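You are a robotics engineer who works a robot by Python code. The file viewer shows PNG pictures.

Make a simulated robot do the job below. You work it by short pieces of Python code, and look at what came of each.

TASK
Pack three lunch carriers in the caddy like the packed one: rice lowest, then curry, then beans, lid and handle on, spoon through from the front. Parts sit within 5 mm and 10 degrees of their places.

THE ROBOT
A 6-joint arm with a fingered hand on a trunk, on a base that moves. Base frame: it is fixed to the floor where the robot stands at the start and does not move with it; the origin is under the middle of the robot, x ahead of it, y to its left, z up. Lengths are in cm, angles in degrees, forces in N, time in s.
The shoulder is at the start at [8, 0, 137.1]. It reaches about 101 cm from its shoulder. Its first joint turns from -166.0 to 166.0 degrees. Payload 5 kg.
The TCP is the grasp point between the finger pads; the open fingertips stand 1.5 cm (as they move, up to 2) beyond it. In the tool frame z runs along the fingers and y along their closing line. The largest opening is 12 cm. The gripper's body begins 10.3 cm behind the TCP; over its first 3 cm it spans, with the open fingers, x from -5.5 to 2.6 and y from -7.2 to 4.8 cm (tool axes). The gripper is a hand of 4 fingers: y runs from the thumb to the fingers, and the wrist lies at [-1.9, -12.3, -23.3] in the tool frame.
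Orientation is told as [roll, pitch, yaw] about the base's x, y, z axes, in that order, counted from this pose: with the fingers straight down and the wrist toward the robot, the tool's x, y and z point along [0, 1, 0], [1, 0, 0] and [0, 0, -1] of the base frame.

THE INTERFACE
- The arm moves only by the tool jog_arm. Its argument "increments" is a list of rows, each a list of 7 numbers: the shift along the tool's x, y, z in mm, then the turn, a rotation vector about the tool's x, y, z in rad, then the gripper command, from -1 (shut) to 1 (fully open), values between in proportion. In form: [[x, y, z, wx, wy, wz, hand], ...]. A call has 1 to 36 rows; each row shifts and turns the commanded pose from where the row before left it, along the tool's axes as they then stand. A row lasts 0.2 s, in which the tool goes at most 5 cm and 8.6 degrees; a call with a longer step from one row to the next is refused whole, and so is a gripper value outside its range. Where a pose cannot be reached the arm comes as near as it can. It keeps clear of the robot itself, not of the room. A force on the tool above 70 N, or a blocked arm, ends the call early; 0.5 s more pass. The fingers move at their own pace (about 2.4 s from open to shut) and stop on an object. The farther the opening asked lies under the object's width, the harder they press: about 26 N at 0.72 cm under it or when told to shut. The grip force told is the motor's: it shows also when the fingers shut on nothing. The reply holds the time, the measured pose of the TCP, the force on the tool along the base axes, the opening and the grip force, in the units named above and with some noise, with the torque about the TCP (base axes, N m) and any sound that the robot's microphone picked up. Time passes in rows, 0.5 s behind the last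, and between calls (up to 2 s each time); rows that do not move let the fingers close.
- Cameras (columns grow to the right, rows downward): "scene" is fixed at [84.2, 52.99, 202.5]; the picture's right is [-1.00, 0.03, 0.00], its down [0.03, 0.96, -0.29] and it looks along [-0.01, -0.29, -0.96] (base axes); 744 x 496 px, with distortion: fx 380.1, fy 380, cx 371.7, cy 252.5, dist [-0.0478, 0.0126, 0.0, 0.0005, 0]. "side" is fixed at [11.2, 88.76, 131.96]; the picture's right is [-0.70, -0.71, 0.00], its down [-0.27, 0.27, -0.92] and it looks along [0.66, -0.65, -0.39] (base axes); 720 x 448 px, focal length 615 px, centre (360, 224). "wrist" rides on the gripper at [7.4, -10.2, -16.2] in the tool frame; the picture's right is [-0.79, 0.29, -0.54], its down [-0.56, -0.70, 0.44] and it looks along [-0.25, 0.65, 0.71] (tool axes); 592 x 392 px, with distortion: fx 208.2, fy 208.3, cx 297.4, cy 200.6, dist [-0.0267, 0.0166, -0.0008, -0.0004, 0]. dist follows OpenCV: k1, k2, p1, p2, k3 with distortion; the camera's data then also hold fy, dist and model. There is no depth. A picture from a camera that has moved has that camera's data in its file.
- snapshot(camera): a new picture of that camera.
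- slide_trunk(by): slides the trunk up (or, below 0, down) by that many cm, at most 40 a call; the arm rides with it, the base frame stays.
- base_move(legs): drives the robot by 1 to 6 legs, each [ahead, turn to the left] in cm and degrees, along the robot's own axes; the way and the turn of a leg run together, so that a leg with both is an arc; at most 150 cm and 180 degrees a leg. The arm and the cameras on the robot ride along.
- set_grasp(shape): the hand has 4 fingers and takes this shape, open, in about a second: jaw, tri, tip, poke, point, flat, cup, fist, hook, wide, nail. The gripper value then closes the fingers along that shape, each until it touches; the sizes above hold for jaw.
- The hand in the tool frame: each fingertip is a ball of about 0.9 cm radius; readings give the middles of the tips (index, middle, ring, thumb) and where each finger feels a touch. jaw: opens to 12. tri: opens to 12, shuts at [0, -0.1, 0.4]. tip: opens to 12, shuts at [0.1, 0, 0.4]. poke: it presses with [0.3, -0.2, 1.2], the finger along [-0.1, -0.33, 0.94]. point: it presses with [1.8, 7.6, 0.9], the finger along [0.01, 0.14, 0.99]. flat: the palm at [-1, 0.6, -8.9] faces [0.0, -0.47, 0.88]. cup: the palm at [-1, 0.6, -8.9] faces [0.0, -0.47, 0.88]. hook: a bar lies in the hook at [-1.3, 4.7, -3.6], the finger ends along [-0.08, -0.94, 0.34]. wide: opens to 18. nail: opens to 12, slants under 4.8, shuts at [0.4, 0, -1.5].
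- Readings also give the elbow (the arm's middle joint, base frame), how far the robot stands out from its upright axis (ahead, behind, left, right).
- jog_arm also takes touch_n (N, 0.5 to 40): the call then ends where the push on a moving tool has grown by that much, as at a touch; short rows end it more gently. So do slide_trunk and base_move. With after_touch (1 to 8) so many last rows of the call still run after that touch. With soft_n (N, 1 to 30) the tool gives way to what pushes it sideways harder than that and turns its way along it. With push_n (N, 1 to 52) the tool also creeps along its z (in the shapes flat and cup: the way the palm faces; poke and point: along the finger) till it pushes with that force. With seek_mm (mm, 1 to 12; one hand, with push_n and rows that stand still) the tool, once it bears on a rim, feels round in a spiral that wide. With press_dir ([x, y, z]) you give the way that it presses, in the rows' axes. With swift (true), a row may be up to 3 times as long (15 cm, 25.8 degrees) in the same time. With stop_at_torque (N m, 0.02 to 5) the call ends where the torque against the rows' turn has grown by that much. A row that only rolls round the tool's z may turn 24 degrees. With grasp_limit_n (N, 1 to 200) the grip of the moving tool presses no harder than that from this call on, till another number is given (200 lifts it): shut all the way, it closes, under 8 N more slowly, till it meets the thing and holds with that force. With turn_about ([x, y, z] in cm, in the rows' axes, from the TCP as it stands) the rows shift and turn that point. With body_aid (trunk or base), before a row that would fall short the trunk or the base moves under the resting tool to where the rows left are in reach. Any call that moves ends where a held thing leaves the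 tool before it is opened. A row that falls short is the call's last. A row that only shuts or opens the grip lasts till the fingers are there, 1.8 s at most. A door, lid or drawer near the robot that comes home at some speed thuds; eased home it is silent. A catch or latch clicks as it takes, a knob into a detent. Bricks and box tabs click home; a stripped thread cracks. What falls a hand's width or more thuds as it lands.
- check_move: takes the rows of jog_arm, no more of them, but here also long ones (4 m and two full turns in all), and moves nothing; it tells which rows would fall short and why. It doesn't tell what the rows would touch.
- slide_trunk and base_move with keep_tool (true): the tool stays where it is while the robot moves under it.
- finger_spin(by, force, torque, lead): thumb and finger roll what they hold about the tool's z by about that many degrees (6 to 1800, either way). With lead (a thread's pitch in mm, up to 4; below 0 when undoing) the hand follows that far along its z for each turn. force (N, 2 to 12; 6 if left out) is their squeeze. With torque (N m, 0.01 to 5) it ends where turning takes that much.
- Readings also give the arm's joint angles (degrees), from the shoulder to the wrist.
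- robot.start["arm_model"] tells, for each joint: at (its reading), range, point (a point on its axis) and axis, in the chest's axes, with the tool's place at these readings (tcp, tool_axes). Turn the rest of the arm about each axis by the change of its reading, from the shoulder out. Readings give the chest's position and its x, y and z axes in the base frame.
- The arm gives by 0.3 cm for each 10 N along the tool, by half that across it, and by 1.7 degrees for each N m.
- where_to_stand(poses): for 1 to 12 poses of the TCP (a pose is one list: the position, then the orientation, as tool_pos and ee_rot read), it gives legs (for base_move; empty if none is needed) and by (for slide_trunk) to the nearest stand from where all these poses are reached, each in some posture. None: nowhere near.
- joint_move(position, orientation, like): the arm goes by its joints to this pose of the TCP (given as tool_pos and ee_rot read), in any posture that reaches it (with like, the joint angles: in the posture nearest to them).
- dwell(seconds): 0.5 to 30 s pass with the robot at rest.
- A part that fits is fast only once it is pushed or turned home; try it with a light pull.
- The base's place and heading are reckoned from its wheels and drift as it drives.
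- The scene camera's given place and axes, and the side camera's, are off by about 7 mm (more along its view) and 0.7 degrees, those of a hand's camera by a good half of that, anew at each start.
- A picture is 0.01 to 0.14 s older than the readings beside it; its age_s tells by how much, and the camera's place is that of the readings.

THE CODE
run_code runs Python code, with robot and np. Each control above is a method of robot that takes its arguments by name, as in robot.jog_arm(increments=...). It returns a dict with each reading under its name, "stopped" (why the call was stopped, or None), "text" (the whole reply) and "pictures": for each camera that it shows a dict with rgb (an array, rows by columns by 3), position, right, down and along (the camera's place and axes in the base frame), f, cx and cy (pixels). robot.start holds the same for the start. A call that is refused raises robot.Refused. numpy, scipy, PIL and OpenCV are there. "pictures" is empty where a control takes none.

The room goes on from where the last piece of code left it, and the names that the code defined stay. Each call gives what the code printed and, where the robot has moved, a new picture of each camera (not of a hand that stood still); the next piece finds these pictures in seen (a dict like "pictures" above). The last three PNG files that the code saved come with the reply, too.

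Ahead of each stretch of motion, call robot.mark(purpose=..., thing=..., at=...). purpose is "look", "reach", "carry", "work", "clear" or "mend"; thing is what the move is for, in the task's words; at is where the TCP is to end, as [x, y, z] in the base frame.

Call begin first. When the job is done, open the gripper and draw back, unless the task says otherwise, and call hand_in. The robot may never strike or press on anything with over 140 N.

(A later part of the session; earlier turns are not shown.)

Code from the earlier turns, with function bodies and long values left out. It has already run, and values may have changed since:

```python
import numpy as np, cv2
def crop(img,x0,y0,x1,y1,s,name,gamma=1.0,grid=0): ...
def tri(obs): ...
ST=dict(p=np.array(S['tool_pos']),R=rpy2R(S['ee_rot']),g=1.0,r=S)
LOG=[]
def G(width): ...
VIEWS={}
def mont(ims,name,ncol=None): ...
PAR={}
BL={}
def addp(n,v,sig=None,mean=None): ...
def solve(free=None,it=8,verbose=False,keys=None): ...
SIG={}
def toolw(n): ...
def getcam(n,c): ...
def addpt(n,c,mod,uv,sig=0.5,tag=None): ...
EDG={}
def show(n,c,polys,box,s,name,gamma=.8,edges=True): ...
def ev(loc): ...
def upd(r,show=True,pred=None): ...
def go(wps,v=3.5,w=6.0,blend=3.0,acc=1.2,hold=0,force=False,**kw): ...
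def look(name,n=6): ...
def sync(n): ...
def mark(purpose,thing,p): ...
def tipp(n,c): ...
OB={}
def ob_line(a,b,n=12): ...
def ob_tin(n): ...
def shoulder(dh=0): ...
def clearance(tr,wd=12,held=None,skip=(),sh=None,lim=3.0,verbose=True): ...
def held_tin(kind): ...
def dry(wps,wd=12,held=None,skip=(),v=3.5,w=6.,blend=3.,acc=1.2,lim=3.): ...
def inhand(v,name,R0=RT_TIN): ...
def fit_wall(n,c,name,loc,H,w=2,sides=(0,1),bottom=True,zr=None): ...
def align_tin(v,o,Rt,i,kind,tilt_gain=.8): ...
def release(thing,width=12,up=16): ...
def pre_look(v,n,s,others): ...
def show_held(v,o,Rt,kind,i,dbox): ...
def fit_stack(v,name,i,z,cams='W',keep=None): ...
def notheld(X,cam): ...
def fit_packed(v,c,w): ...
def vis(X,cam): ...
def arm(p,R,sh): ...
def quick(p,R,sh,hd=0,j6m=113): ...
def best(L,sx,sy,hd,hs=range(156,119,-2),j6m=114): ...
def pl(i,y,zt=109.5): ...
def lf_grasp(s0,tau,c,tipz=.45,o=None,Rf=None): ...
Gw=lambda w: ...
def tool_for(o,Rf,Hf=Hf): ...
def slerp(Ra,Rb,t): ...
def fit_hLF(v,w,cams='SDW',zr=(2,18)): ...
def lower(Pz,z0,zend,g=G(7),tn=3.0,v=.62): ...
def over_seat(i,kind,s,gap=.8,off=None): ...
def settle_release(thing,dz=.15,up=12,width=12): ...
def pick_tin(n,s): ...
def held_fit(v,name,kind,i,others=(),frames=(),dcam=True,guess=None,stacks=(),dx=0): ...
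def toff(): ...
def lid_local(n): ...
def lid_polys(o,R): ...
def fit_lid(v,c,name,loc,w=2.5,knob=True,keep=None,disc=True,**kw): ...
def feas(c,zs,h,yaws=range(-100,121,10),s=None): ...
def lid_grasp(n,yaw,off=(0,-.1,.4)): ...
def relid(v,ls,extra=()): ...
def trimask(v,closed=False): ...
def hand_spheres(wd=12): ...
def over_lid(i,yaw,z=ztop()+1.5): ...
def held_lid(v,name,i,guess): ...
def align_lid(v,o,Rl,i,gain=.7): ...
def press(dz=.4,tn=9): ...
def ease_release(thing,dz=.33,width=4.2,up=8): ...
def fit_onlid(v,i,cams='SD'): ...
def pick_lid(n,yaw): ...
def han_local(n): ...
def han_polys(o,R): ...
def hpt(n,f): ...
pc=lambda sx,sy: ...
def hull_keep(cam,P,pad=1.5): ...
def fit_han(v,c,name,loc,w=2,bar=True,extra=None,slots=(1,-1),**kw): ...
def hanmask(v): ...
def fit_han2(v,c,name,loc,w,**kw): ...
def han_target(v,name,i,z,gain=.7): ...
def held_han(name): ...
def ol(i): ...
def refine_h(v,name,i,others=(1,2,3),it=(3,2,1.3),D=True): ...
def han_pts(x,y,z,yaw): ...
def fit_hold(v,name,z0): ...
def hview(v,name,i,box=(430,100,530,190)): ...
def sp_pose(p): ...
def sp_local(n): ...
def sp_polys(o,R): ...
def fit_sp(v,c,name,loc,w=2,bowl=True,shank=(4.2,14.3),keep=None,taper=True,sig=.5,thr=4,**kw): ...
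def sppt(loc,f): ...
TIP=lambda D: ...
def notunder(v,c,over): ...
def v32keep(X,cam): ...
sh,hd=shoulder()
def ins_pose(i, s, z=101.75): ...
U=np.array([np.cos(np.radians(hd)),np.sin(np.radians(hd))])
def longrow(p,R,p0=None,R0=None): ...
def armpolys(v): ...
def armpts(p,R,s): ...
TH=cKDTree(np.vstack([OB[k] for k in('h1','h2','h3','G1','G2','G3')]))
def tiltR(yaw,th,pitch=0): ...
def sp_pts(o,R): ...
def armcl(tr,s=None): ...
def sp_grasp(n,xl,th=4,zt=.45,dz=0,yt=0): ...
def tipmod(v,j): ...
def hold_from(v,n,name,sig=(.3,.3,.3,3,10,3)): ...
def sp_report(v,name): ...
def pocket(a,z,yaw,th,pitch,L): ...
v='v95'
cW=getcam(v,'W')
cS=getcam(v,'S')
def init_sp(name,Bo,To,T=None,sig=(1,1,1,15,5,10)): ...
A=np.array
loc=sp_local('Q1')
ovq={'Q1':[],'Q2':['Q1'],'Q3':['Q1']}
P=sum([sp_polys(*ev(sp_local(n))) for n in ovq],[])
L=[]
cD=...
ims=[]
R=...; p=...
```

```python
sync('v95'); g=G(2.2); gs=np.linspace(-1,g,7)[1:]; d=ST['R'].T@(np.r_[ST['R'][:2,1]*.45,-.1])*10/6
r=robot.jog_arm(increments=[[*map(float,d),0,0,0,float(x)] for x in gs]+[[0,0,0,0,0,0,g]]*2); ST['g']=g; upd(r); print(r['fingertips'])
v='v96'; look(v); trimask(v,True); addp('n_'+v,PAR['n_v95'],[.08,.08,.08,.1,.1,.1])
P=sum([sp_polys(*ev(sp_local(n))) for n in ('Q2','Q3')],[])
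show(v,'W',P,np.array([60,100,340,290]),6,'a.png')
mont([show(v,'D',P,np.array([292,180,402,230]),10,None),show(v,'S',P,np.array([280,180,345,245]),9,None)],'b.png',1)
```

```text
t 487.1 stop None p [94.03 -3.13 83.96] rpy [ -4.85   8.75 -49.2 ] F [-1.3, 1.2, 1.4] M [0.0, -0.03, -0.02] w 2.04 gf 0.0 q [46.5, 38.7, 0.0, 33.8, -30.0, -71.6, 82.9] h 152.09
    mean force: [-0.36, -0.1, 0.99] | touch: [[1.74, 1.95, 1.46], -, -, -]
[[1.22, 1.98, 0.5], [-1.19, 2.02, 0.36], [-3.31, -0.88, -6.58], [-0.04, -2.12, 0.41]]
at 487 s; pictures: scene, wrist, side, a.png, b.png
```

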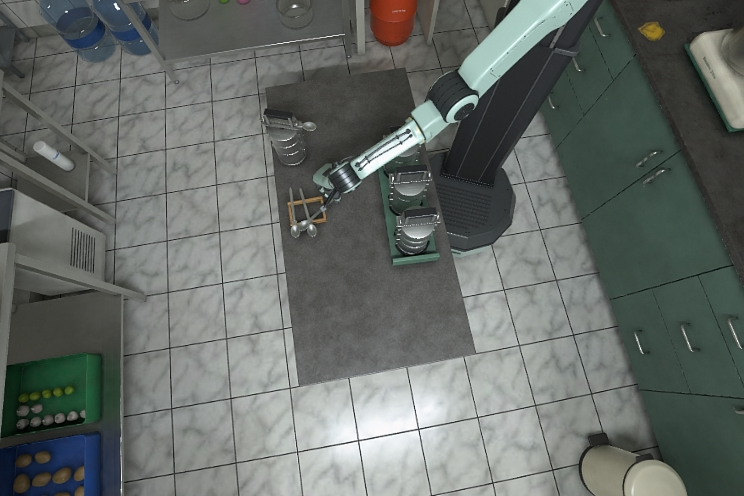

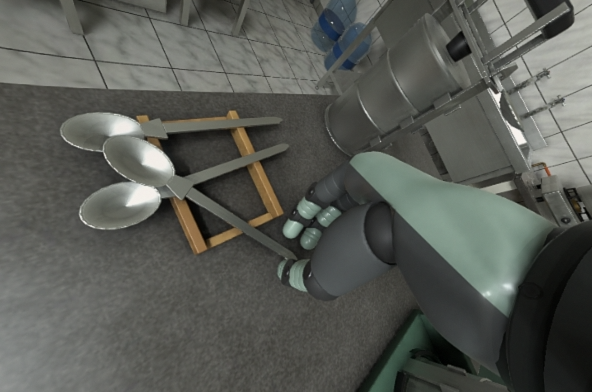

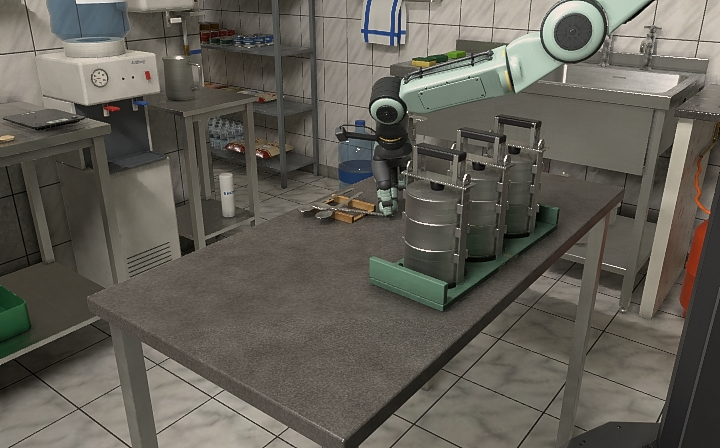

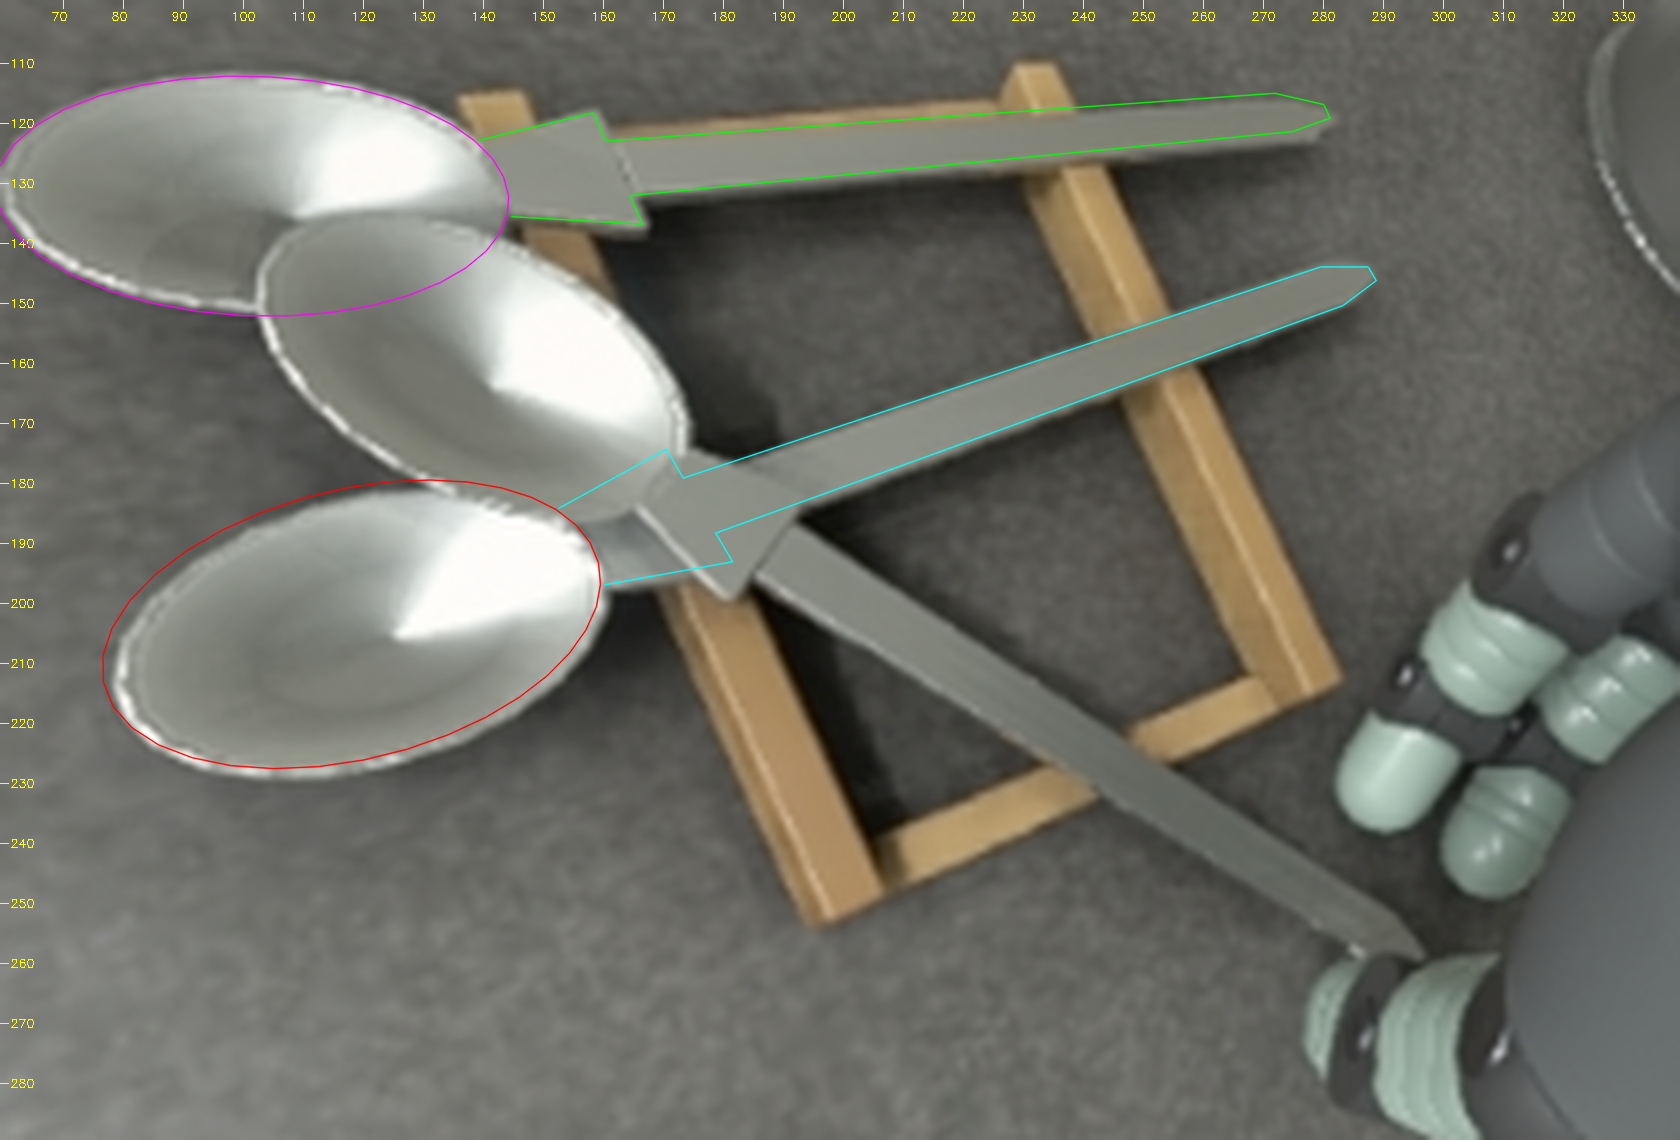

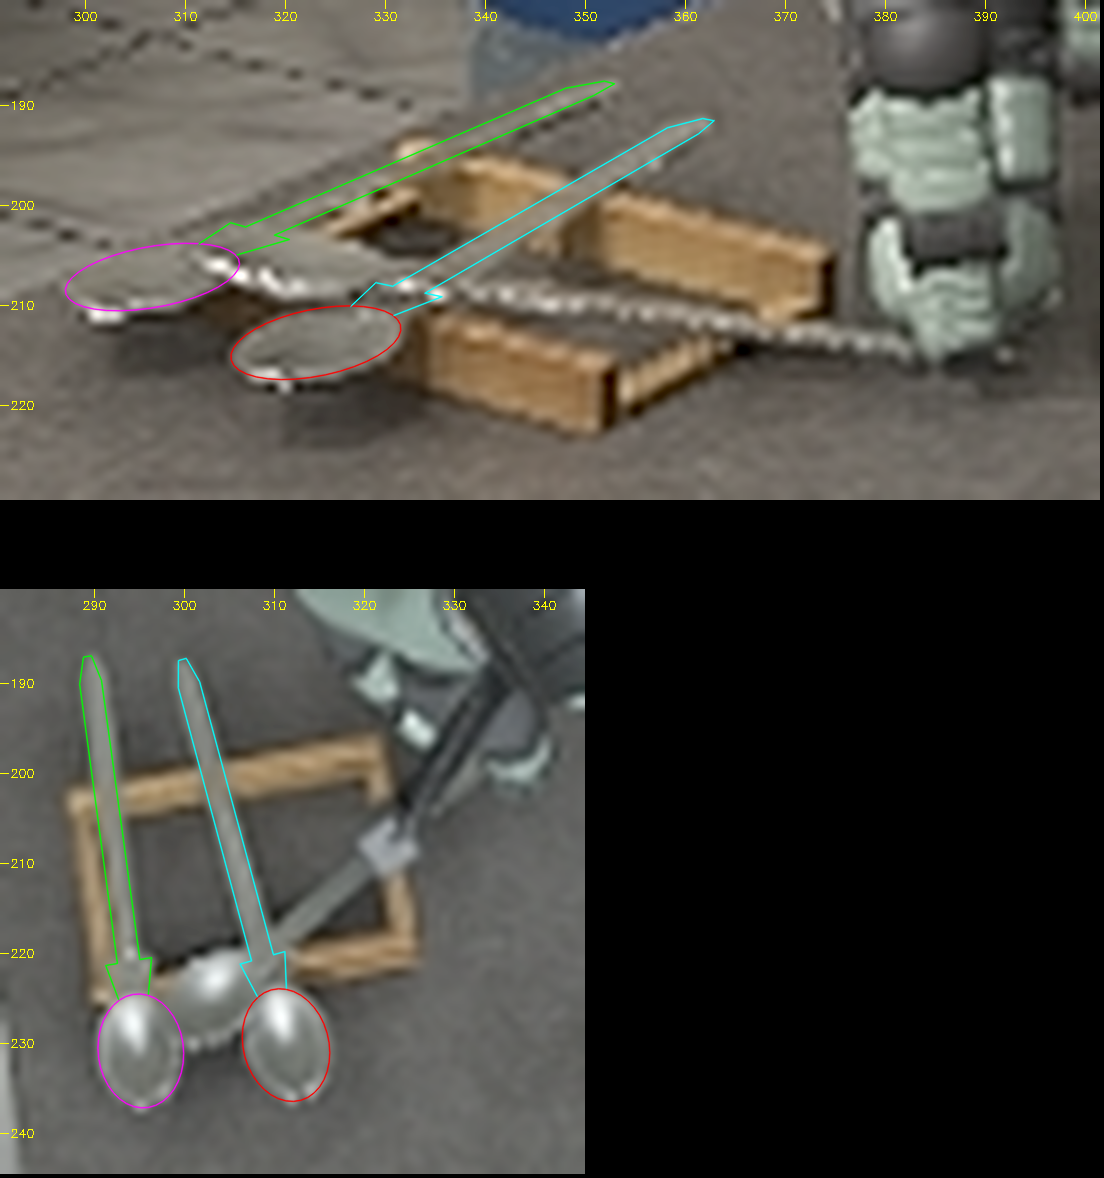

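```python
v='v96'; cW=getcam(v,'W'); cS=getcam(v,'S'); cD=getcam(v,'D')
T,e=tri([(cW,A([296.5,258.5])),(cD,A([392.5,215.2]))]); print(T,e)
init_sp('Q1b',[(cW,A([138.5,160.5])),(cS,A([303.5,225])),(cD,A([322,206]))],None,T=T)
loc=sp_local('Q1b')
addpt(v,'W',sppt(loc,lambda D:[D[3],D[4],D[7]]),(194,181),1.5,tag='P1sa'); addpt(v,'W',sppt(loc,lambda D:[D[3],-D[4],0]),(181.3,199.3),.6,tag='P1sb'); addpt(v,'D',sppt(loc,TIP),(392.5,215.2),1,tag='tip')
addp('Q2b',PAR['Q2'],[.15,.15,.05,2,.4,.6]); addp('Q3b',PAR['Q3'],[.15,.15,.05,2,.4,.6])
ovq={'Q1b':[],'Q2b':['Q1b'],'Q3b':['Q1b']}
solve(['Q1b'],it=3)
for w in (4,3,2,1.2):
    for n in ovq:
        fit_sp(v,'W',n,sp_local(n),w,shank=(4.2,14.5),sig=.4,keep=notunder(v,'W',ovq[n]),usemask=n!='Q1b'); fit_sp(v,'S',n,sp_local(n),1.2,shank=(4.5,8 if n=='Q1b' else 14),sig=.7,keep=notunder(v,'S',ovq[n]))
    fit_sp(v,'D','Q1b',loc,1.2,bowl=False,shank=(5,9))
    solve(list(ovq)+['n_'+v],it=3)
for n in list(ovq)+['n_'+v]: print(n,PAR[n],SIG[n])
o,R=ev(loc); print('tip',o+R[:,0]*PAR['SP'][9]); p,Rt=toolw(v); print('touch',p+Rt@[1.74,1.95,1.46],'zt',PAR['zt'],PAR['HZ'])
P=sum([sp_polys(*ev(sp_local(n))) for n in ovq],[])
show(v,'W',P+tipp(v,'W'),np.array([60,100,340,290]),6,'a.png')
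mont([show(v,'D',P+tipp(v,'D'),np.array([292,180,402,230]),10,None),show(v,'S',P,np.array([280,180,345,245]),9,None)],'b.png',1)
```

```text
[93.14 -3.54 82.34] [array([-0.5, -0.1]), array([ 0.9, -0.6])]
Q1b [104.08   7.96  84.66] [array([0.5, 0.5]), array([-0.4,  0.5]), array([-2. , -0.9])] [93.14 -3.54 82.34]
Q1b [ 103.85    8.03   84.86   13.72   12.72 -128.22] [0.06 0.04 0.09 3.48 0.75 0.36]
Q2b [101.41   9.38  83.69  -1.08  -0.38 -75.1 ] [0.03 0.04 0.04 1.16 0.29 0.13]
Q3b [106.85   9.42  83.71  -0.32   0.25 -82.35] [0.04 0.04 0.04 0.83 0.28 0.2 ]
n_v96 [ 0.22  0.4  -0.04  0.01  0.01  0.04] [0.03 0.04 0.05 0.1  0.1  0.09]
tip [94.03 -4.44 81.28]
touch [96.58 -2.95 82.04] zt [81.65] [81.89]
at 487 s; pictures: a.png, b.png
```

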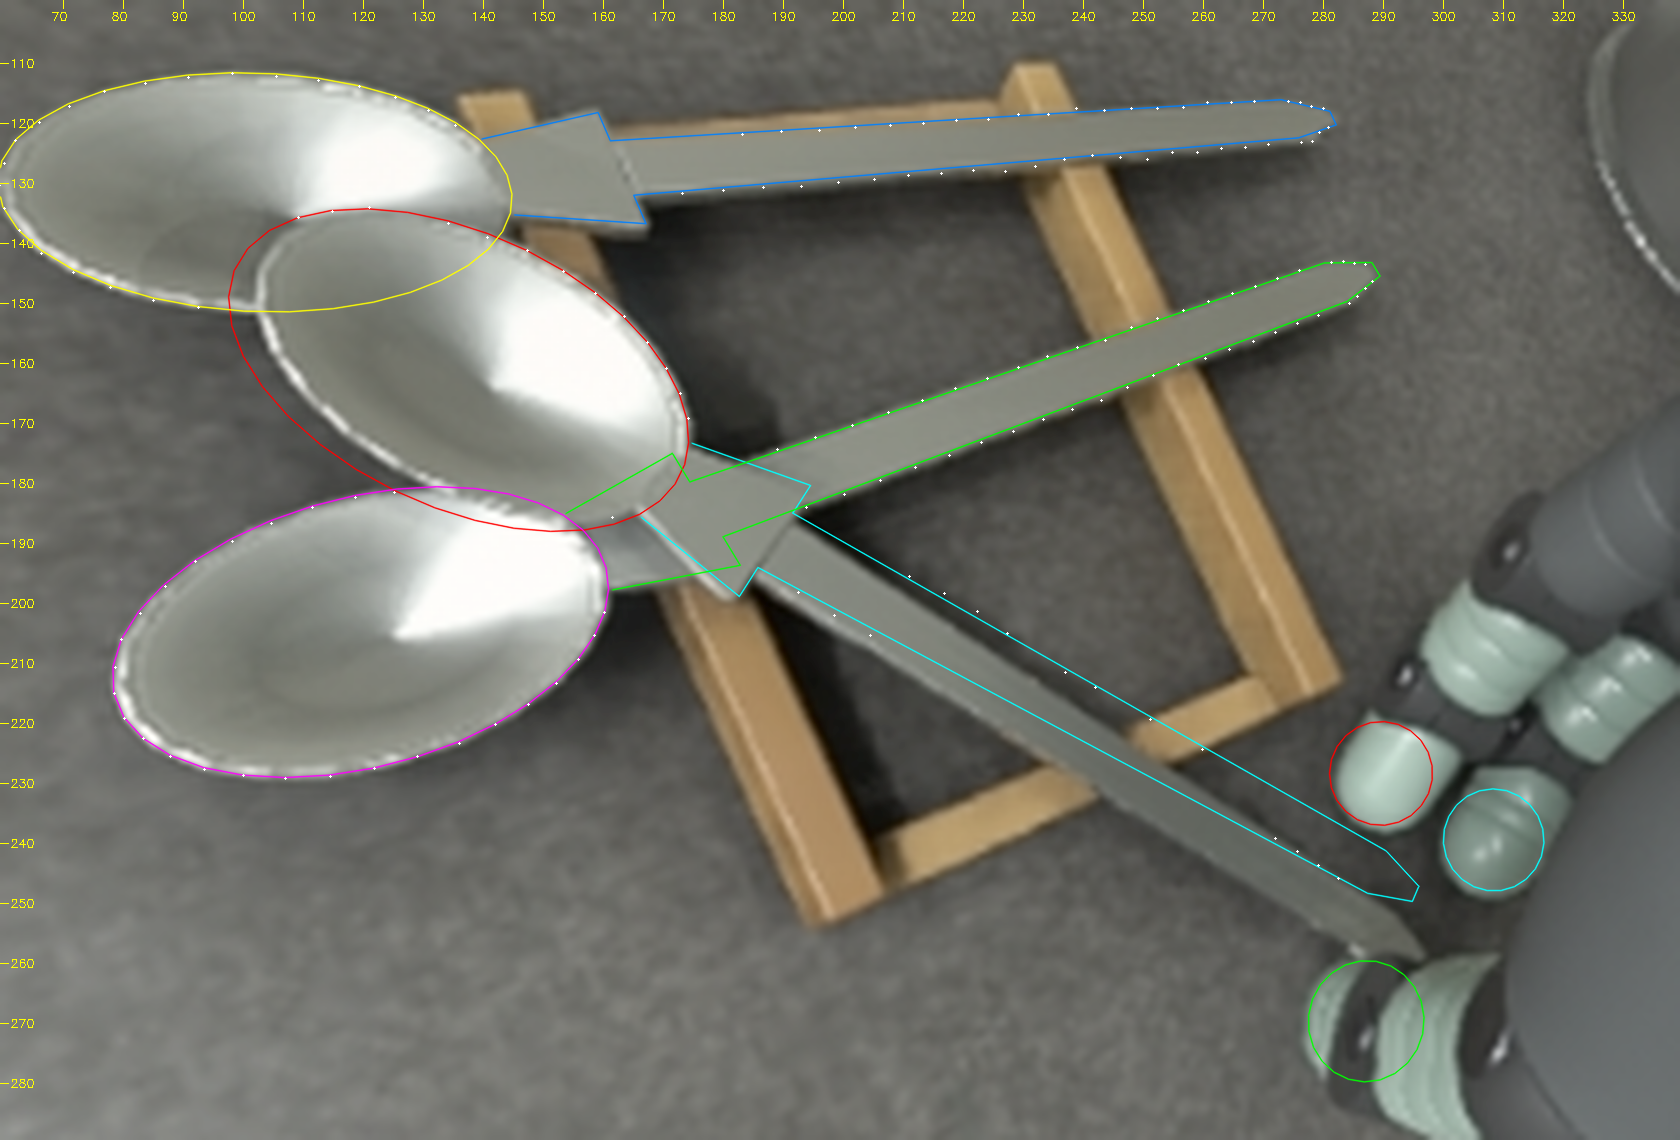

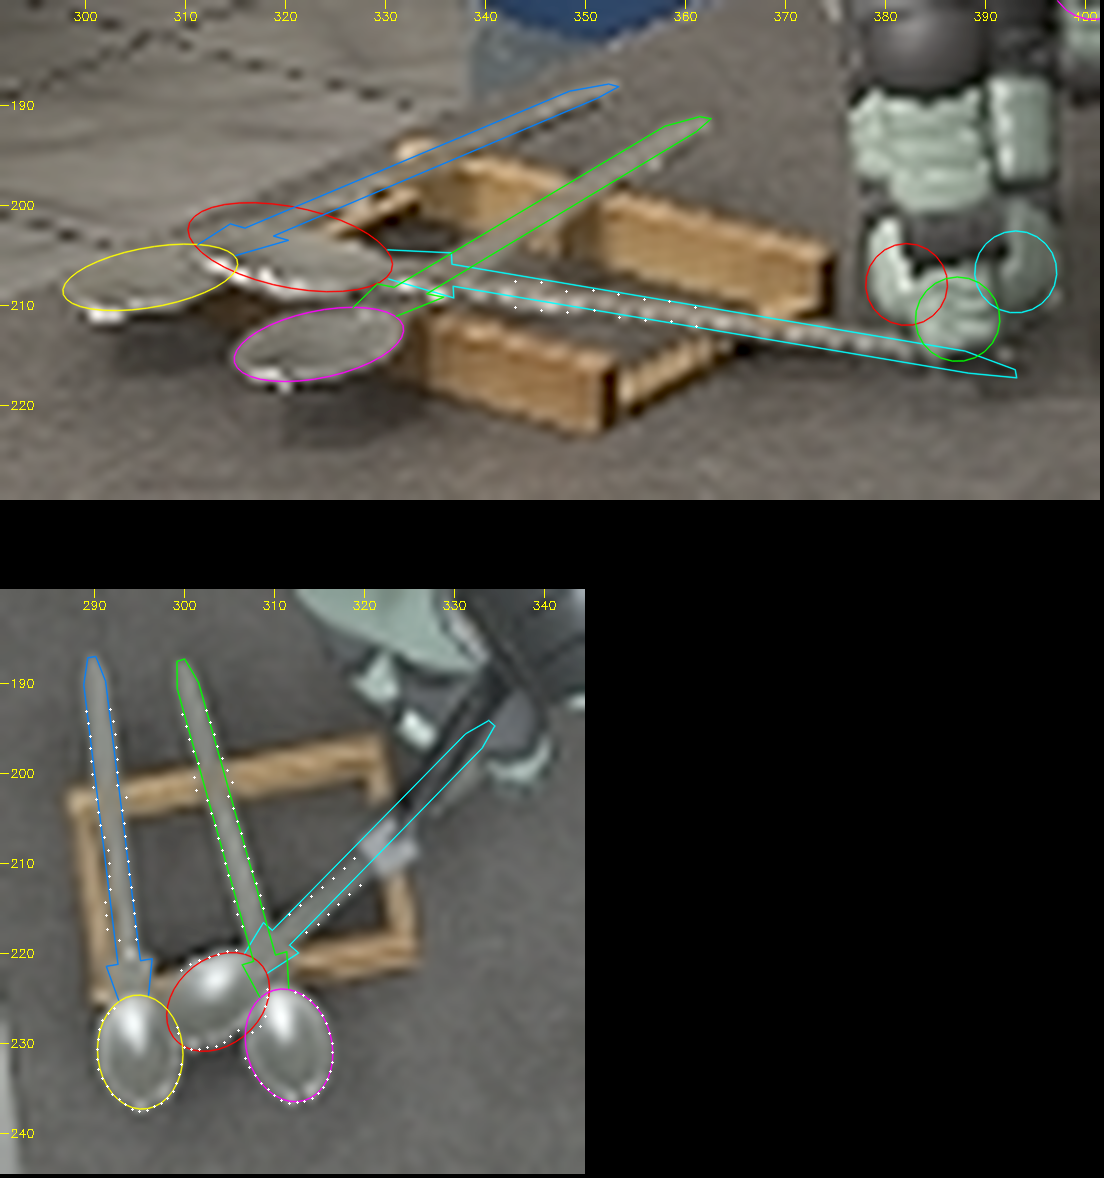

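```python
def dropname(n):
    for k in [k for k,b in BL.items() if n in b[0] and k[0]!='prior']: BL.pop(k); EDG.pop(k,None)
dropname('Q1b'); d=T-A([103.9,7.8,84.5])
addp('Q1b',[103.9,7.8,84.5,0,8.5,np.degrees(np.arctan2(d[1],d[0]))],[1,1,1,15,5,10])
addpt(v,'W',sppt(loc,lambda D:[D[3],-D[4],0]),(181.3,199.3),.6,tag='P1sb'); addpt(v,'W',sppt(loc,lambda D:[0,0,D[2]]),(140.5,161.5),2,tag='c')
addpt(v,'W',sppt(loc,TIP),(297.5,259.5),1.2,tag='tip'); addpt(v,'D',sppt(loc,TIP),(392.5,215.2),.7,tag='tip'); addpt(v,'S',sppt(loc,lambda D:[0,0,D[2]]),(303.5,225),.7,tag='c')
solve(['Q1b'],it=4); print(PAR['Q1b'])
for w in (3,2,1.5,1.2):
    fit_sp(v,'W','Q1b',loc,w,shank=(4.2,14),taper=False,sig=.4,usemask=False); fit_sp(v,'S','Q1b',loc,1.2,shank=(4.5,8),sig=.7); fit_sp(v,'D','Q1b',loc,1.2,bowl=False,shank=(5,9))
    solve(['Q1b','Q2b','Q3b','n_'+v],it=3)
for n in list(ovq)+['n_'+v]: print(n,PAR[n],SIG[n])
o,R=ev(loc); print('tip',o+R[:,0]*PAR['SP'][9])
P=sum([sp_polys(*ev(sp_local(n))) for n in ovq],[])
show(v,'W',P+tipp(v,'W'),np.array([60,100,340,290]),6,'a.png')
mont([show(v,'D',P+tipp(v,'D'),np.array([292,180,402,230]),14,None),crop(VIEWS[v]['D'].img,292,180,402,230,14,None,.7,10)],'b.png',1)
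```

```text
[ 103.98    7.99   84.81   -3.16    9.43 -133.24]
Q1b [ 104.12    7.87   84.51    2.19    8.44 -134.15] [0.04 0.04 0.07 1.48 0.49 0.21]
Q2b [101.43   9.35  83.69  -1.01  -0.41 -75.11] [0.03 0.04 0.04 1.15 0.28 0.13]
Q3b [106.87   9.39  83.71  -0.29   0.21 -82.38] [0.04 0.04 0.04 0.83 0.28 0.2 ]
n_v96 [ 0.24  0.36 -0.03  0.02  0.01  0.04] [0.03 0.04 0.05 0.1  0.1  0.09]
tip [92.91 -3.68 82.12]
at 487 s; pictures: a.png, b.png
```

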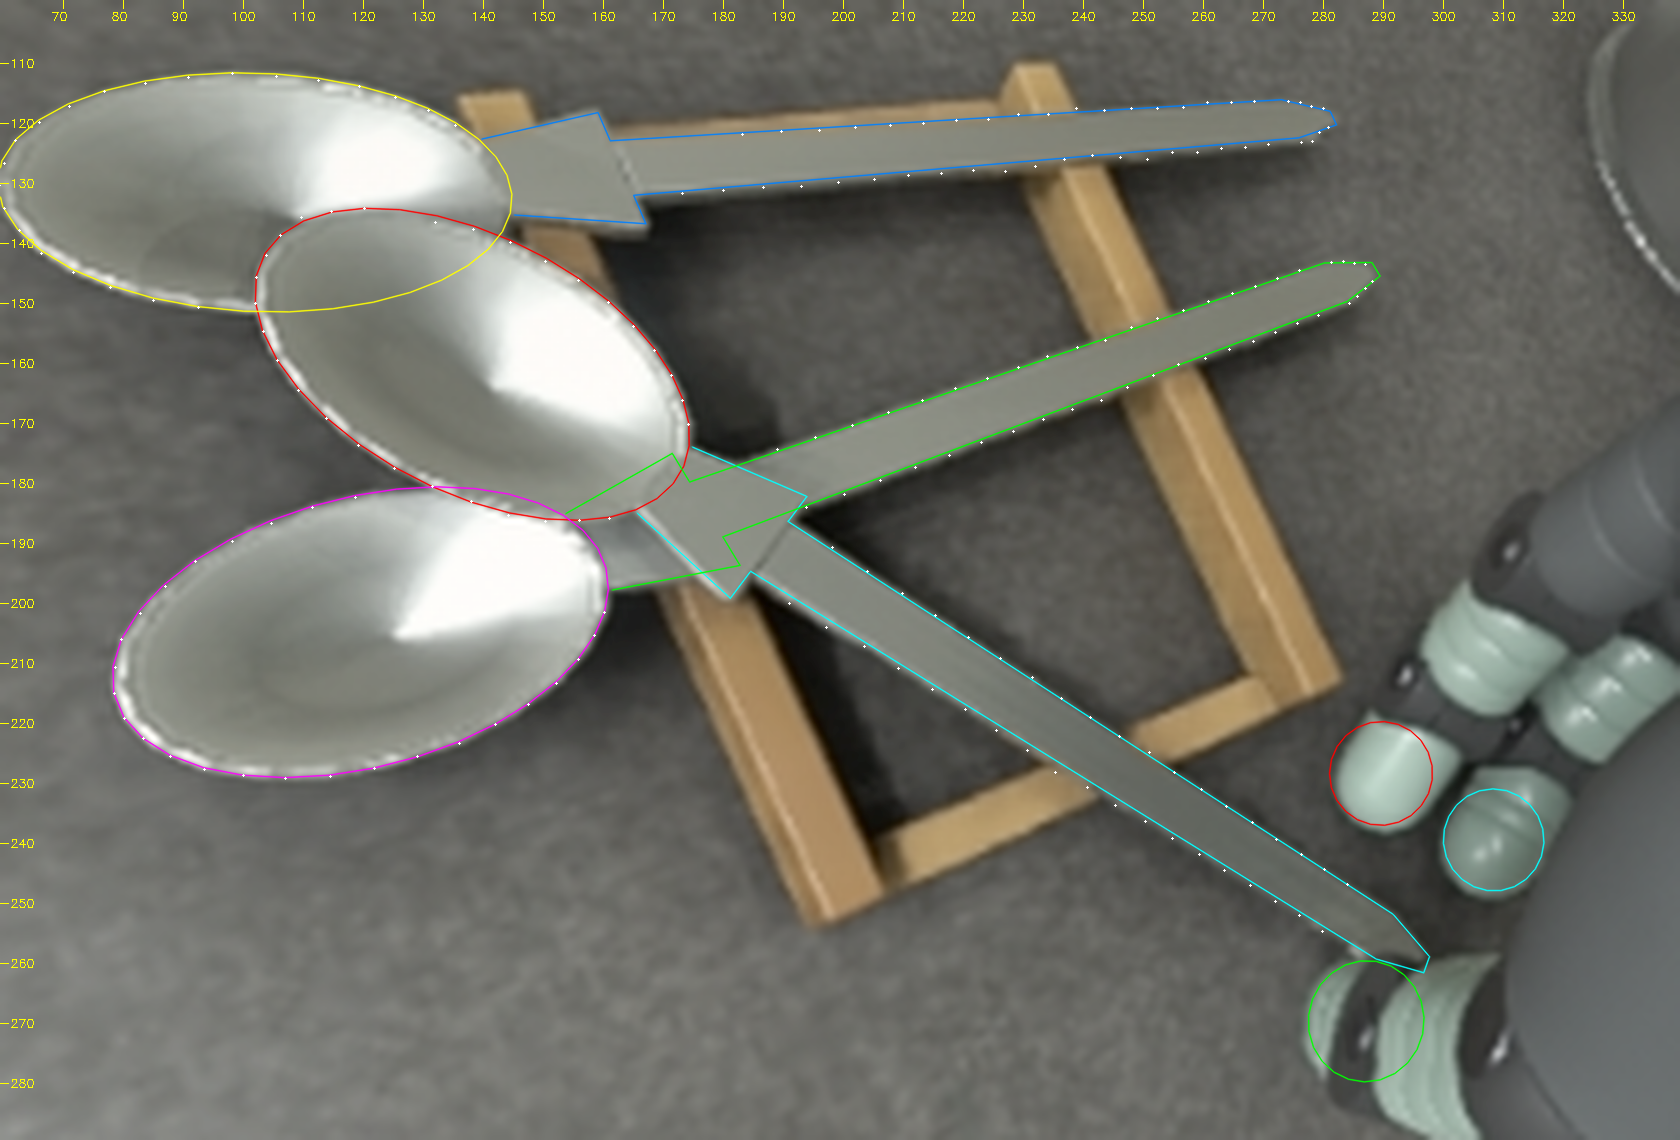

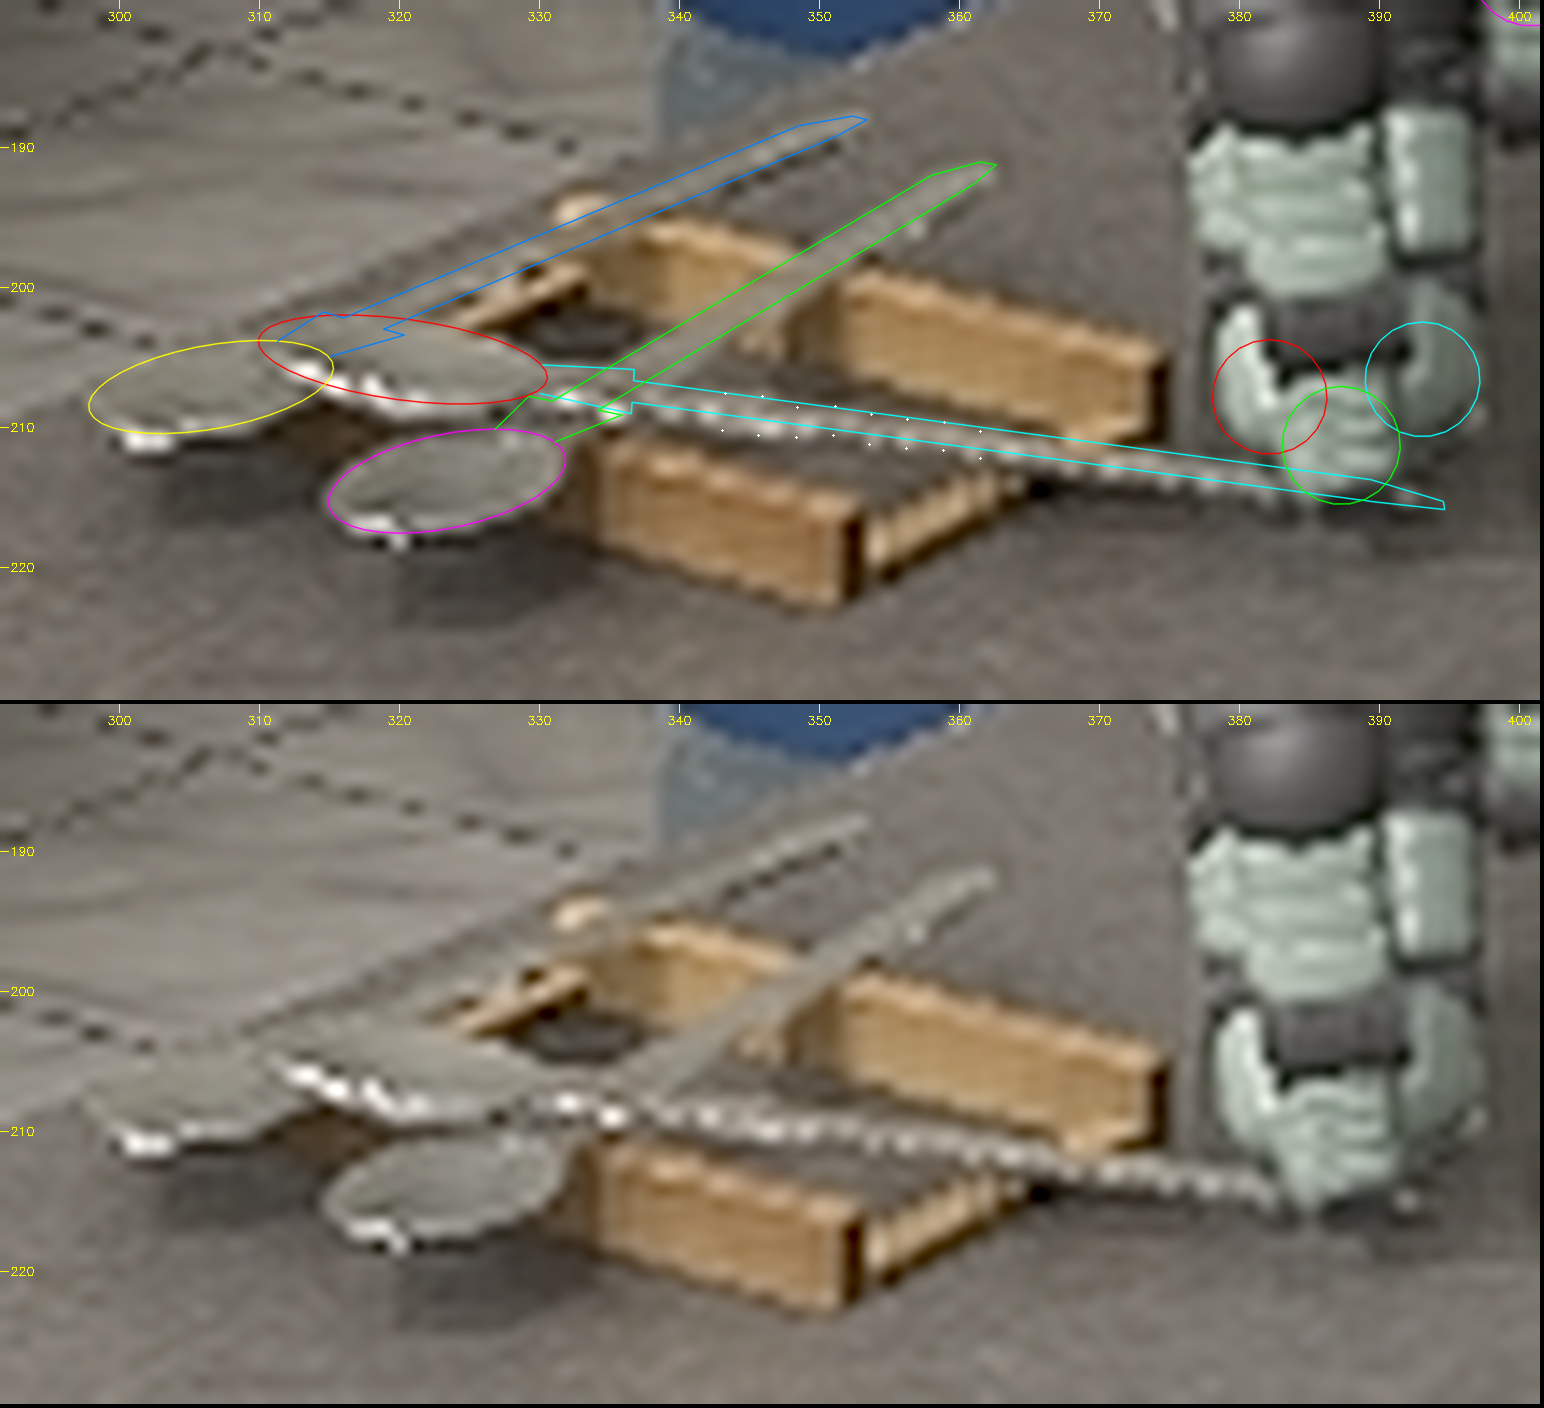

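```python
for n in('P2','P3'): OB[n]=sp_pts(*ev(sp_local('Q'+n[1]+'b')))
addp('tmp',[99.3,0.9,84.2,0,7.5,-87])
def sp_grasp(n,xl,th=0,zt=.5,dz=0,yt=0,dp=0):
    P=PAR[n]; o,R=sp_pose(P); Rt=tiltR(P[5]+90,th,P[4]+dp); c=o+R@[xl,0,dz]; return c-Rt@[0,yt,zt],Rt
pk={'com':sp_grasp('Q1b',7.5,0),'com2':sp_grasp('Q1b',7.5,2,dp=-2),'put':sp_grasp('tmp',7.5,1),'b1':sp_grasp('tmp',0,-2),'b2':sp_grasp('Q2b',0,-2),'b3':sp_grasp('Q3b',0,-2)}
for back in (2,0,-2,-4,-6,-8,-12):
    s0=sh[:2]-back*U; out=[]
    for n,(p,R) in pk.items():
        res=None
        for h in np.arange(156,115,-.25):
            if arm(p,R,np.r_[s0,h-.2])[4]<74.4:
                A_,d,j6=armpts(p,R,np.r_[s0,h-.2]); res=f'{n}: h{h:.1f} cl {TH.query(A_)[0].min():.1f}'; break
        out.append(res)
    print(back,out)
for h in (150,152.1,154): print(h,[f"{n}: d {armpts(p,R,np.r_[sh[:2],h-.2])[1]:.1f} cl {TH.query(armpts(p,R,np.r_[sh[:2],h-.2])[0])[0].min():.1f}" for n,(p,R) in pk.items()])
clearance([pk['com']],1.7,lim=1.2); clearance([pk['put']],1.7,lim=1.2); clearance([pk['b2']],3.6,lim=1.2,skip=('P2',))
```

```text
2 ['com: h149.2 cl 1.3', 'com2: h148.2 cl 1.8', 'put: h156.0 cl 3.0', 'b1: h156.0 cl 4.0', 'b2: h148.0 cl 2.3', 'b3: h139.2 cl 1.4']
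0 ['com: h151.2 cl 1.6', 'com2: h150.5 cl 2.3', 'put: h156.0 cl 2.6', 'b1: h156.0 cl 3.3', 'b2: h150.0 cl 2.7', 'b3: h142.0 cl 2.0']
-2 ['com: h153.0 cl 1.8', 'com2: h152.5 cl 2.7', 'put: h156.0 cl 2.3', 'b1: h156.0 cl 2.9', 'b2: h152.0 cl 3.3', 'b3: h144.2 cl 2.5']
-4 ['com: h154.8 cl 2.1', 'com2: h154.2 cl 3.0', 'put: h156.0 cl 2.0', 'b1: h156.0 cl 2.5', 'b2: h153.8 cl 3.7', 'b3: h146.5 cl 3.2']
-6 ['com: h156.0 cl 2.2', 'com2: h155.8 cl 3.2', 'put: h156.0 cl 1.5', 'b1: h156.0 cl 2.2', 'b2: h155.2 cl 4.0', 'b3: h148.5 cl 3.8']
-8 ['com: h156.0 cl 1.6', 'com2: h156.0 cl 2.6', 'put: h156.0 cl 1.2', 'b1: h156.0 cl 2.2', 'b2: h156.0 cl 3.8', 'b3: h150.2 cl 4.3']
-12 ['com: h156.0 cl 1.3', 'com2: h156.0 cl 2.1', 'put: h156.0 cl 0.8', 'b1: h156.0 cl 2.4', 'b2: h156.0 cl 2.8', 'b3: h153.5 cl 5.6']
150 ['com: d 73.6 cl 0.8', 'com2: d 74.1 cl 1.9', 'put: d 69.2 cl 0.2', 'b1: d 69.4 cl 0.3', 'b2: d 74.3 cl 2.7', 'b3: d 78.4 cl 6.1']
152.1 ['com: d 74.9 cl 2.5', 'com2: d 75.3 cl 4.2', 'put: d 70.6 cl 0.6', 'b1: d 70.7 cl 1.4', 'b2: d 75.5 cl 4.8', 'b3: d 79.6 cl 6.5']
154 ['com: d 76.0 cl 3.5', 'com2: d 76.4 cl 4.4', 'put: d 71.8 cl 1.5', 'b1: d 71.9 cl 2.2', 'b2: d 76.6 cl 5.0', 'b3: d 80.7 cl 6.8']
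rows 1 j6 max 53 (row 0) reach max 75.0 al min 50 | {('tip', 'rack'): (-0.1, 0), ('fing', 'rack'): (0.9, 0), ('tip', 'P2'): (1.0, 0), ('tip', 'table'): (0.4, 0)}
rows 1 j6 max 42 (row 0) reach max 70.7 al min 32 | {('fore', 'h1'): (0.3, 0), ('tip', 'table'): (0.2, 0)}
rows 1 j6 max 24 (row 0) reach max 75.6 al min 53 | {('tip', 'P3'): (0.1, 0), ('fing', 'P3'): (0.8, 0), ('tip', 'table'): (0.7, 0)}
at 487 s; pictures: none, as the robot has not moved
```

```python
for h in (150.2,):
  for yaw in (-87,-80,-95):
    PAR['tmp']=np.array([99.3+(-87-yaw)*.06,0.9,84.2,0,7.5,yaw])
    for th,dp in ((1,0),(6,0),(6,-5),(9,-5),(9,-8),(12,-6)):
        p,R=sp_grasp('tmp',7.5,th,dp=dp); p=p+[0,0,.3-dp*.06]; A_,d,j6=armpts(p,R,np.r_[sh[:2],h-.2]); print(yaw,th,dp,f'd {d:.1f} cl {TH.query(A_)[0].min():.1f}',end=' | ')
    print()
```

```text
-87 1 0 d 69.2 cl 0.2 | -87 6 0 d 70.2 cl 1.2 | -87 6 -5 d 70.1 cl 1.5 | -87 9 -5 d 70.9 cl 2.4 | -87 9 -8 d 70.9 cl 2.6 | -87 12 -6 d 71.8 cl 3.4 | 
-80 1 0 d 70.0 cl 0.7 | -80 6 0 d 71.1 cl 1.9 | -80 6 -5 d 70.7 cl 2.0 | -80 9 -5 d 71.5 cl 3.0 | -80 9 -8 d 71.4 cl 3.0 | -80 12 -6 d 72.4 cl 4.0 | 
-95 1 0 d 68.5 cl 0.1 | -95 6 0 d 69.5 cl 0.7 | -95 6 -5 d 69.7 cl 1.3 | -95 9 -5 d 70.4 cl 2.0 | -95 9 -8 d 70.6 cl 2.5 | -95 12 -6 d 71.3 cl 3.0 |
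at 487 s; pictures: none, as the robot has not moved
```

```python
sync('v96'); p=ST['p'].copy(); pg,Rg=sp_grasp('Q1b',7.5,2,dp=-1.5)
wps=[(p+[0,0,2],None,None),(pg+[0,0,3.6],Rg,G(1.8))]
tr=dry(wps,2,v=2,blend=1.2,lim=1.2); armcl(tr)
mark('mend','spoon',pg)
go(wps,v=2,blend=1.2)
pp=ST['p'].copy(); r=robot.slide_trunk(by=-1.8); upd(r,pred=(pp+[0,0,-1.8],ST['R'])); print(r['fingertips'])
v='v97'; look(v); trimask(v,True); addp('n_'+v,PAR['n_v96'],[.15,.15,.1,.1,.1,.1])
def refit(v,names,ws=(3,2,1.2),over={},free=()):
    for w in ws:
        for n in names: fit_sp(v,'W',n,sp_local(n),w,shank=(4.2,14.5),sig=.4,keep=notunder(v,'W',over.get(n,[])))
        solve(['n_'+v]+list(free),it=3)
    print(PAR['n_'+v],toolw(v)[0],[PAR[n] for n in free])
refit(v,list(ovq),over=ovq,free=list(ovq))
P=sum([sp_polys(*ev(sp_local(n))) for n in ovq],[])
show(v,'W',P+tipp(v,'W'),np.array([150,140,370,320]),7,'a.png')
show(v,'D',P+tipp(v,'D'),np.array([292,175,402,230]),14,'b.png')
```

```text
rows 7 j6 max 75 (row 1) reach max 73.6 al min 43 | {('tip', 'rack'): (1.0, 0), ('tip', 'table'): (0.8, 0)}
   every row is in reach
   arm over handles 3.8 (row 0) d 72.8..73.6 j6 75
t 488.9 stop None p [98.72  2.23 87.3 ] rpy [  6.81   2.05 -44.46] F [0.5, -0.2, -0.5] M [0.0, 0.04, -0.02] w 1.76 gf 0.0 q [43.0, 38.0, 0.0, 38.3, -35.6, -64.4, 89.0] h 152.09
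t 489.7 stop None p [98.73  2.2  85.53] rpy [  6.81   2.04 -44.48] F [-0.1, -0.3, -0.1] M [0.01, -0.01, -0.02] w 1.76 gf 0.1 q [43.0, 38.2, 0.0, 37.7, -35.7, -64.0, 89.3] h 150.6
[[1.24, 1.81, 0.47], [-1.23, 1.92, 0.51], [-3.31, -0.88, -6.58], [-0.01, -1.87, 0.33]]
[ 0.18  0.29 -0.07 -0.    0.01  0.03] [98.92  2.45 85.49] [array([ 104.11,    7.86,   84.53,    2.41,    8.55, -134.11]), array([101.43,   9.34,  83.7 ,  -1.3 ,  -0.38, -75.09]), array([106.88,   9.4 ,  83.7 ,  -0.33,   0.11, -82.47])]
at 490 s; pictures: scene, wrist, side, a.png, b.png
```

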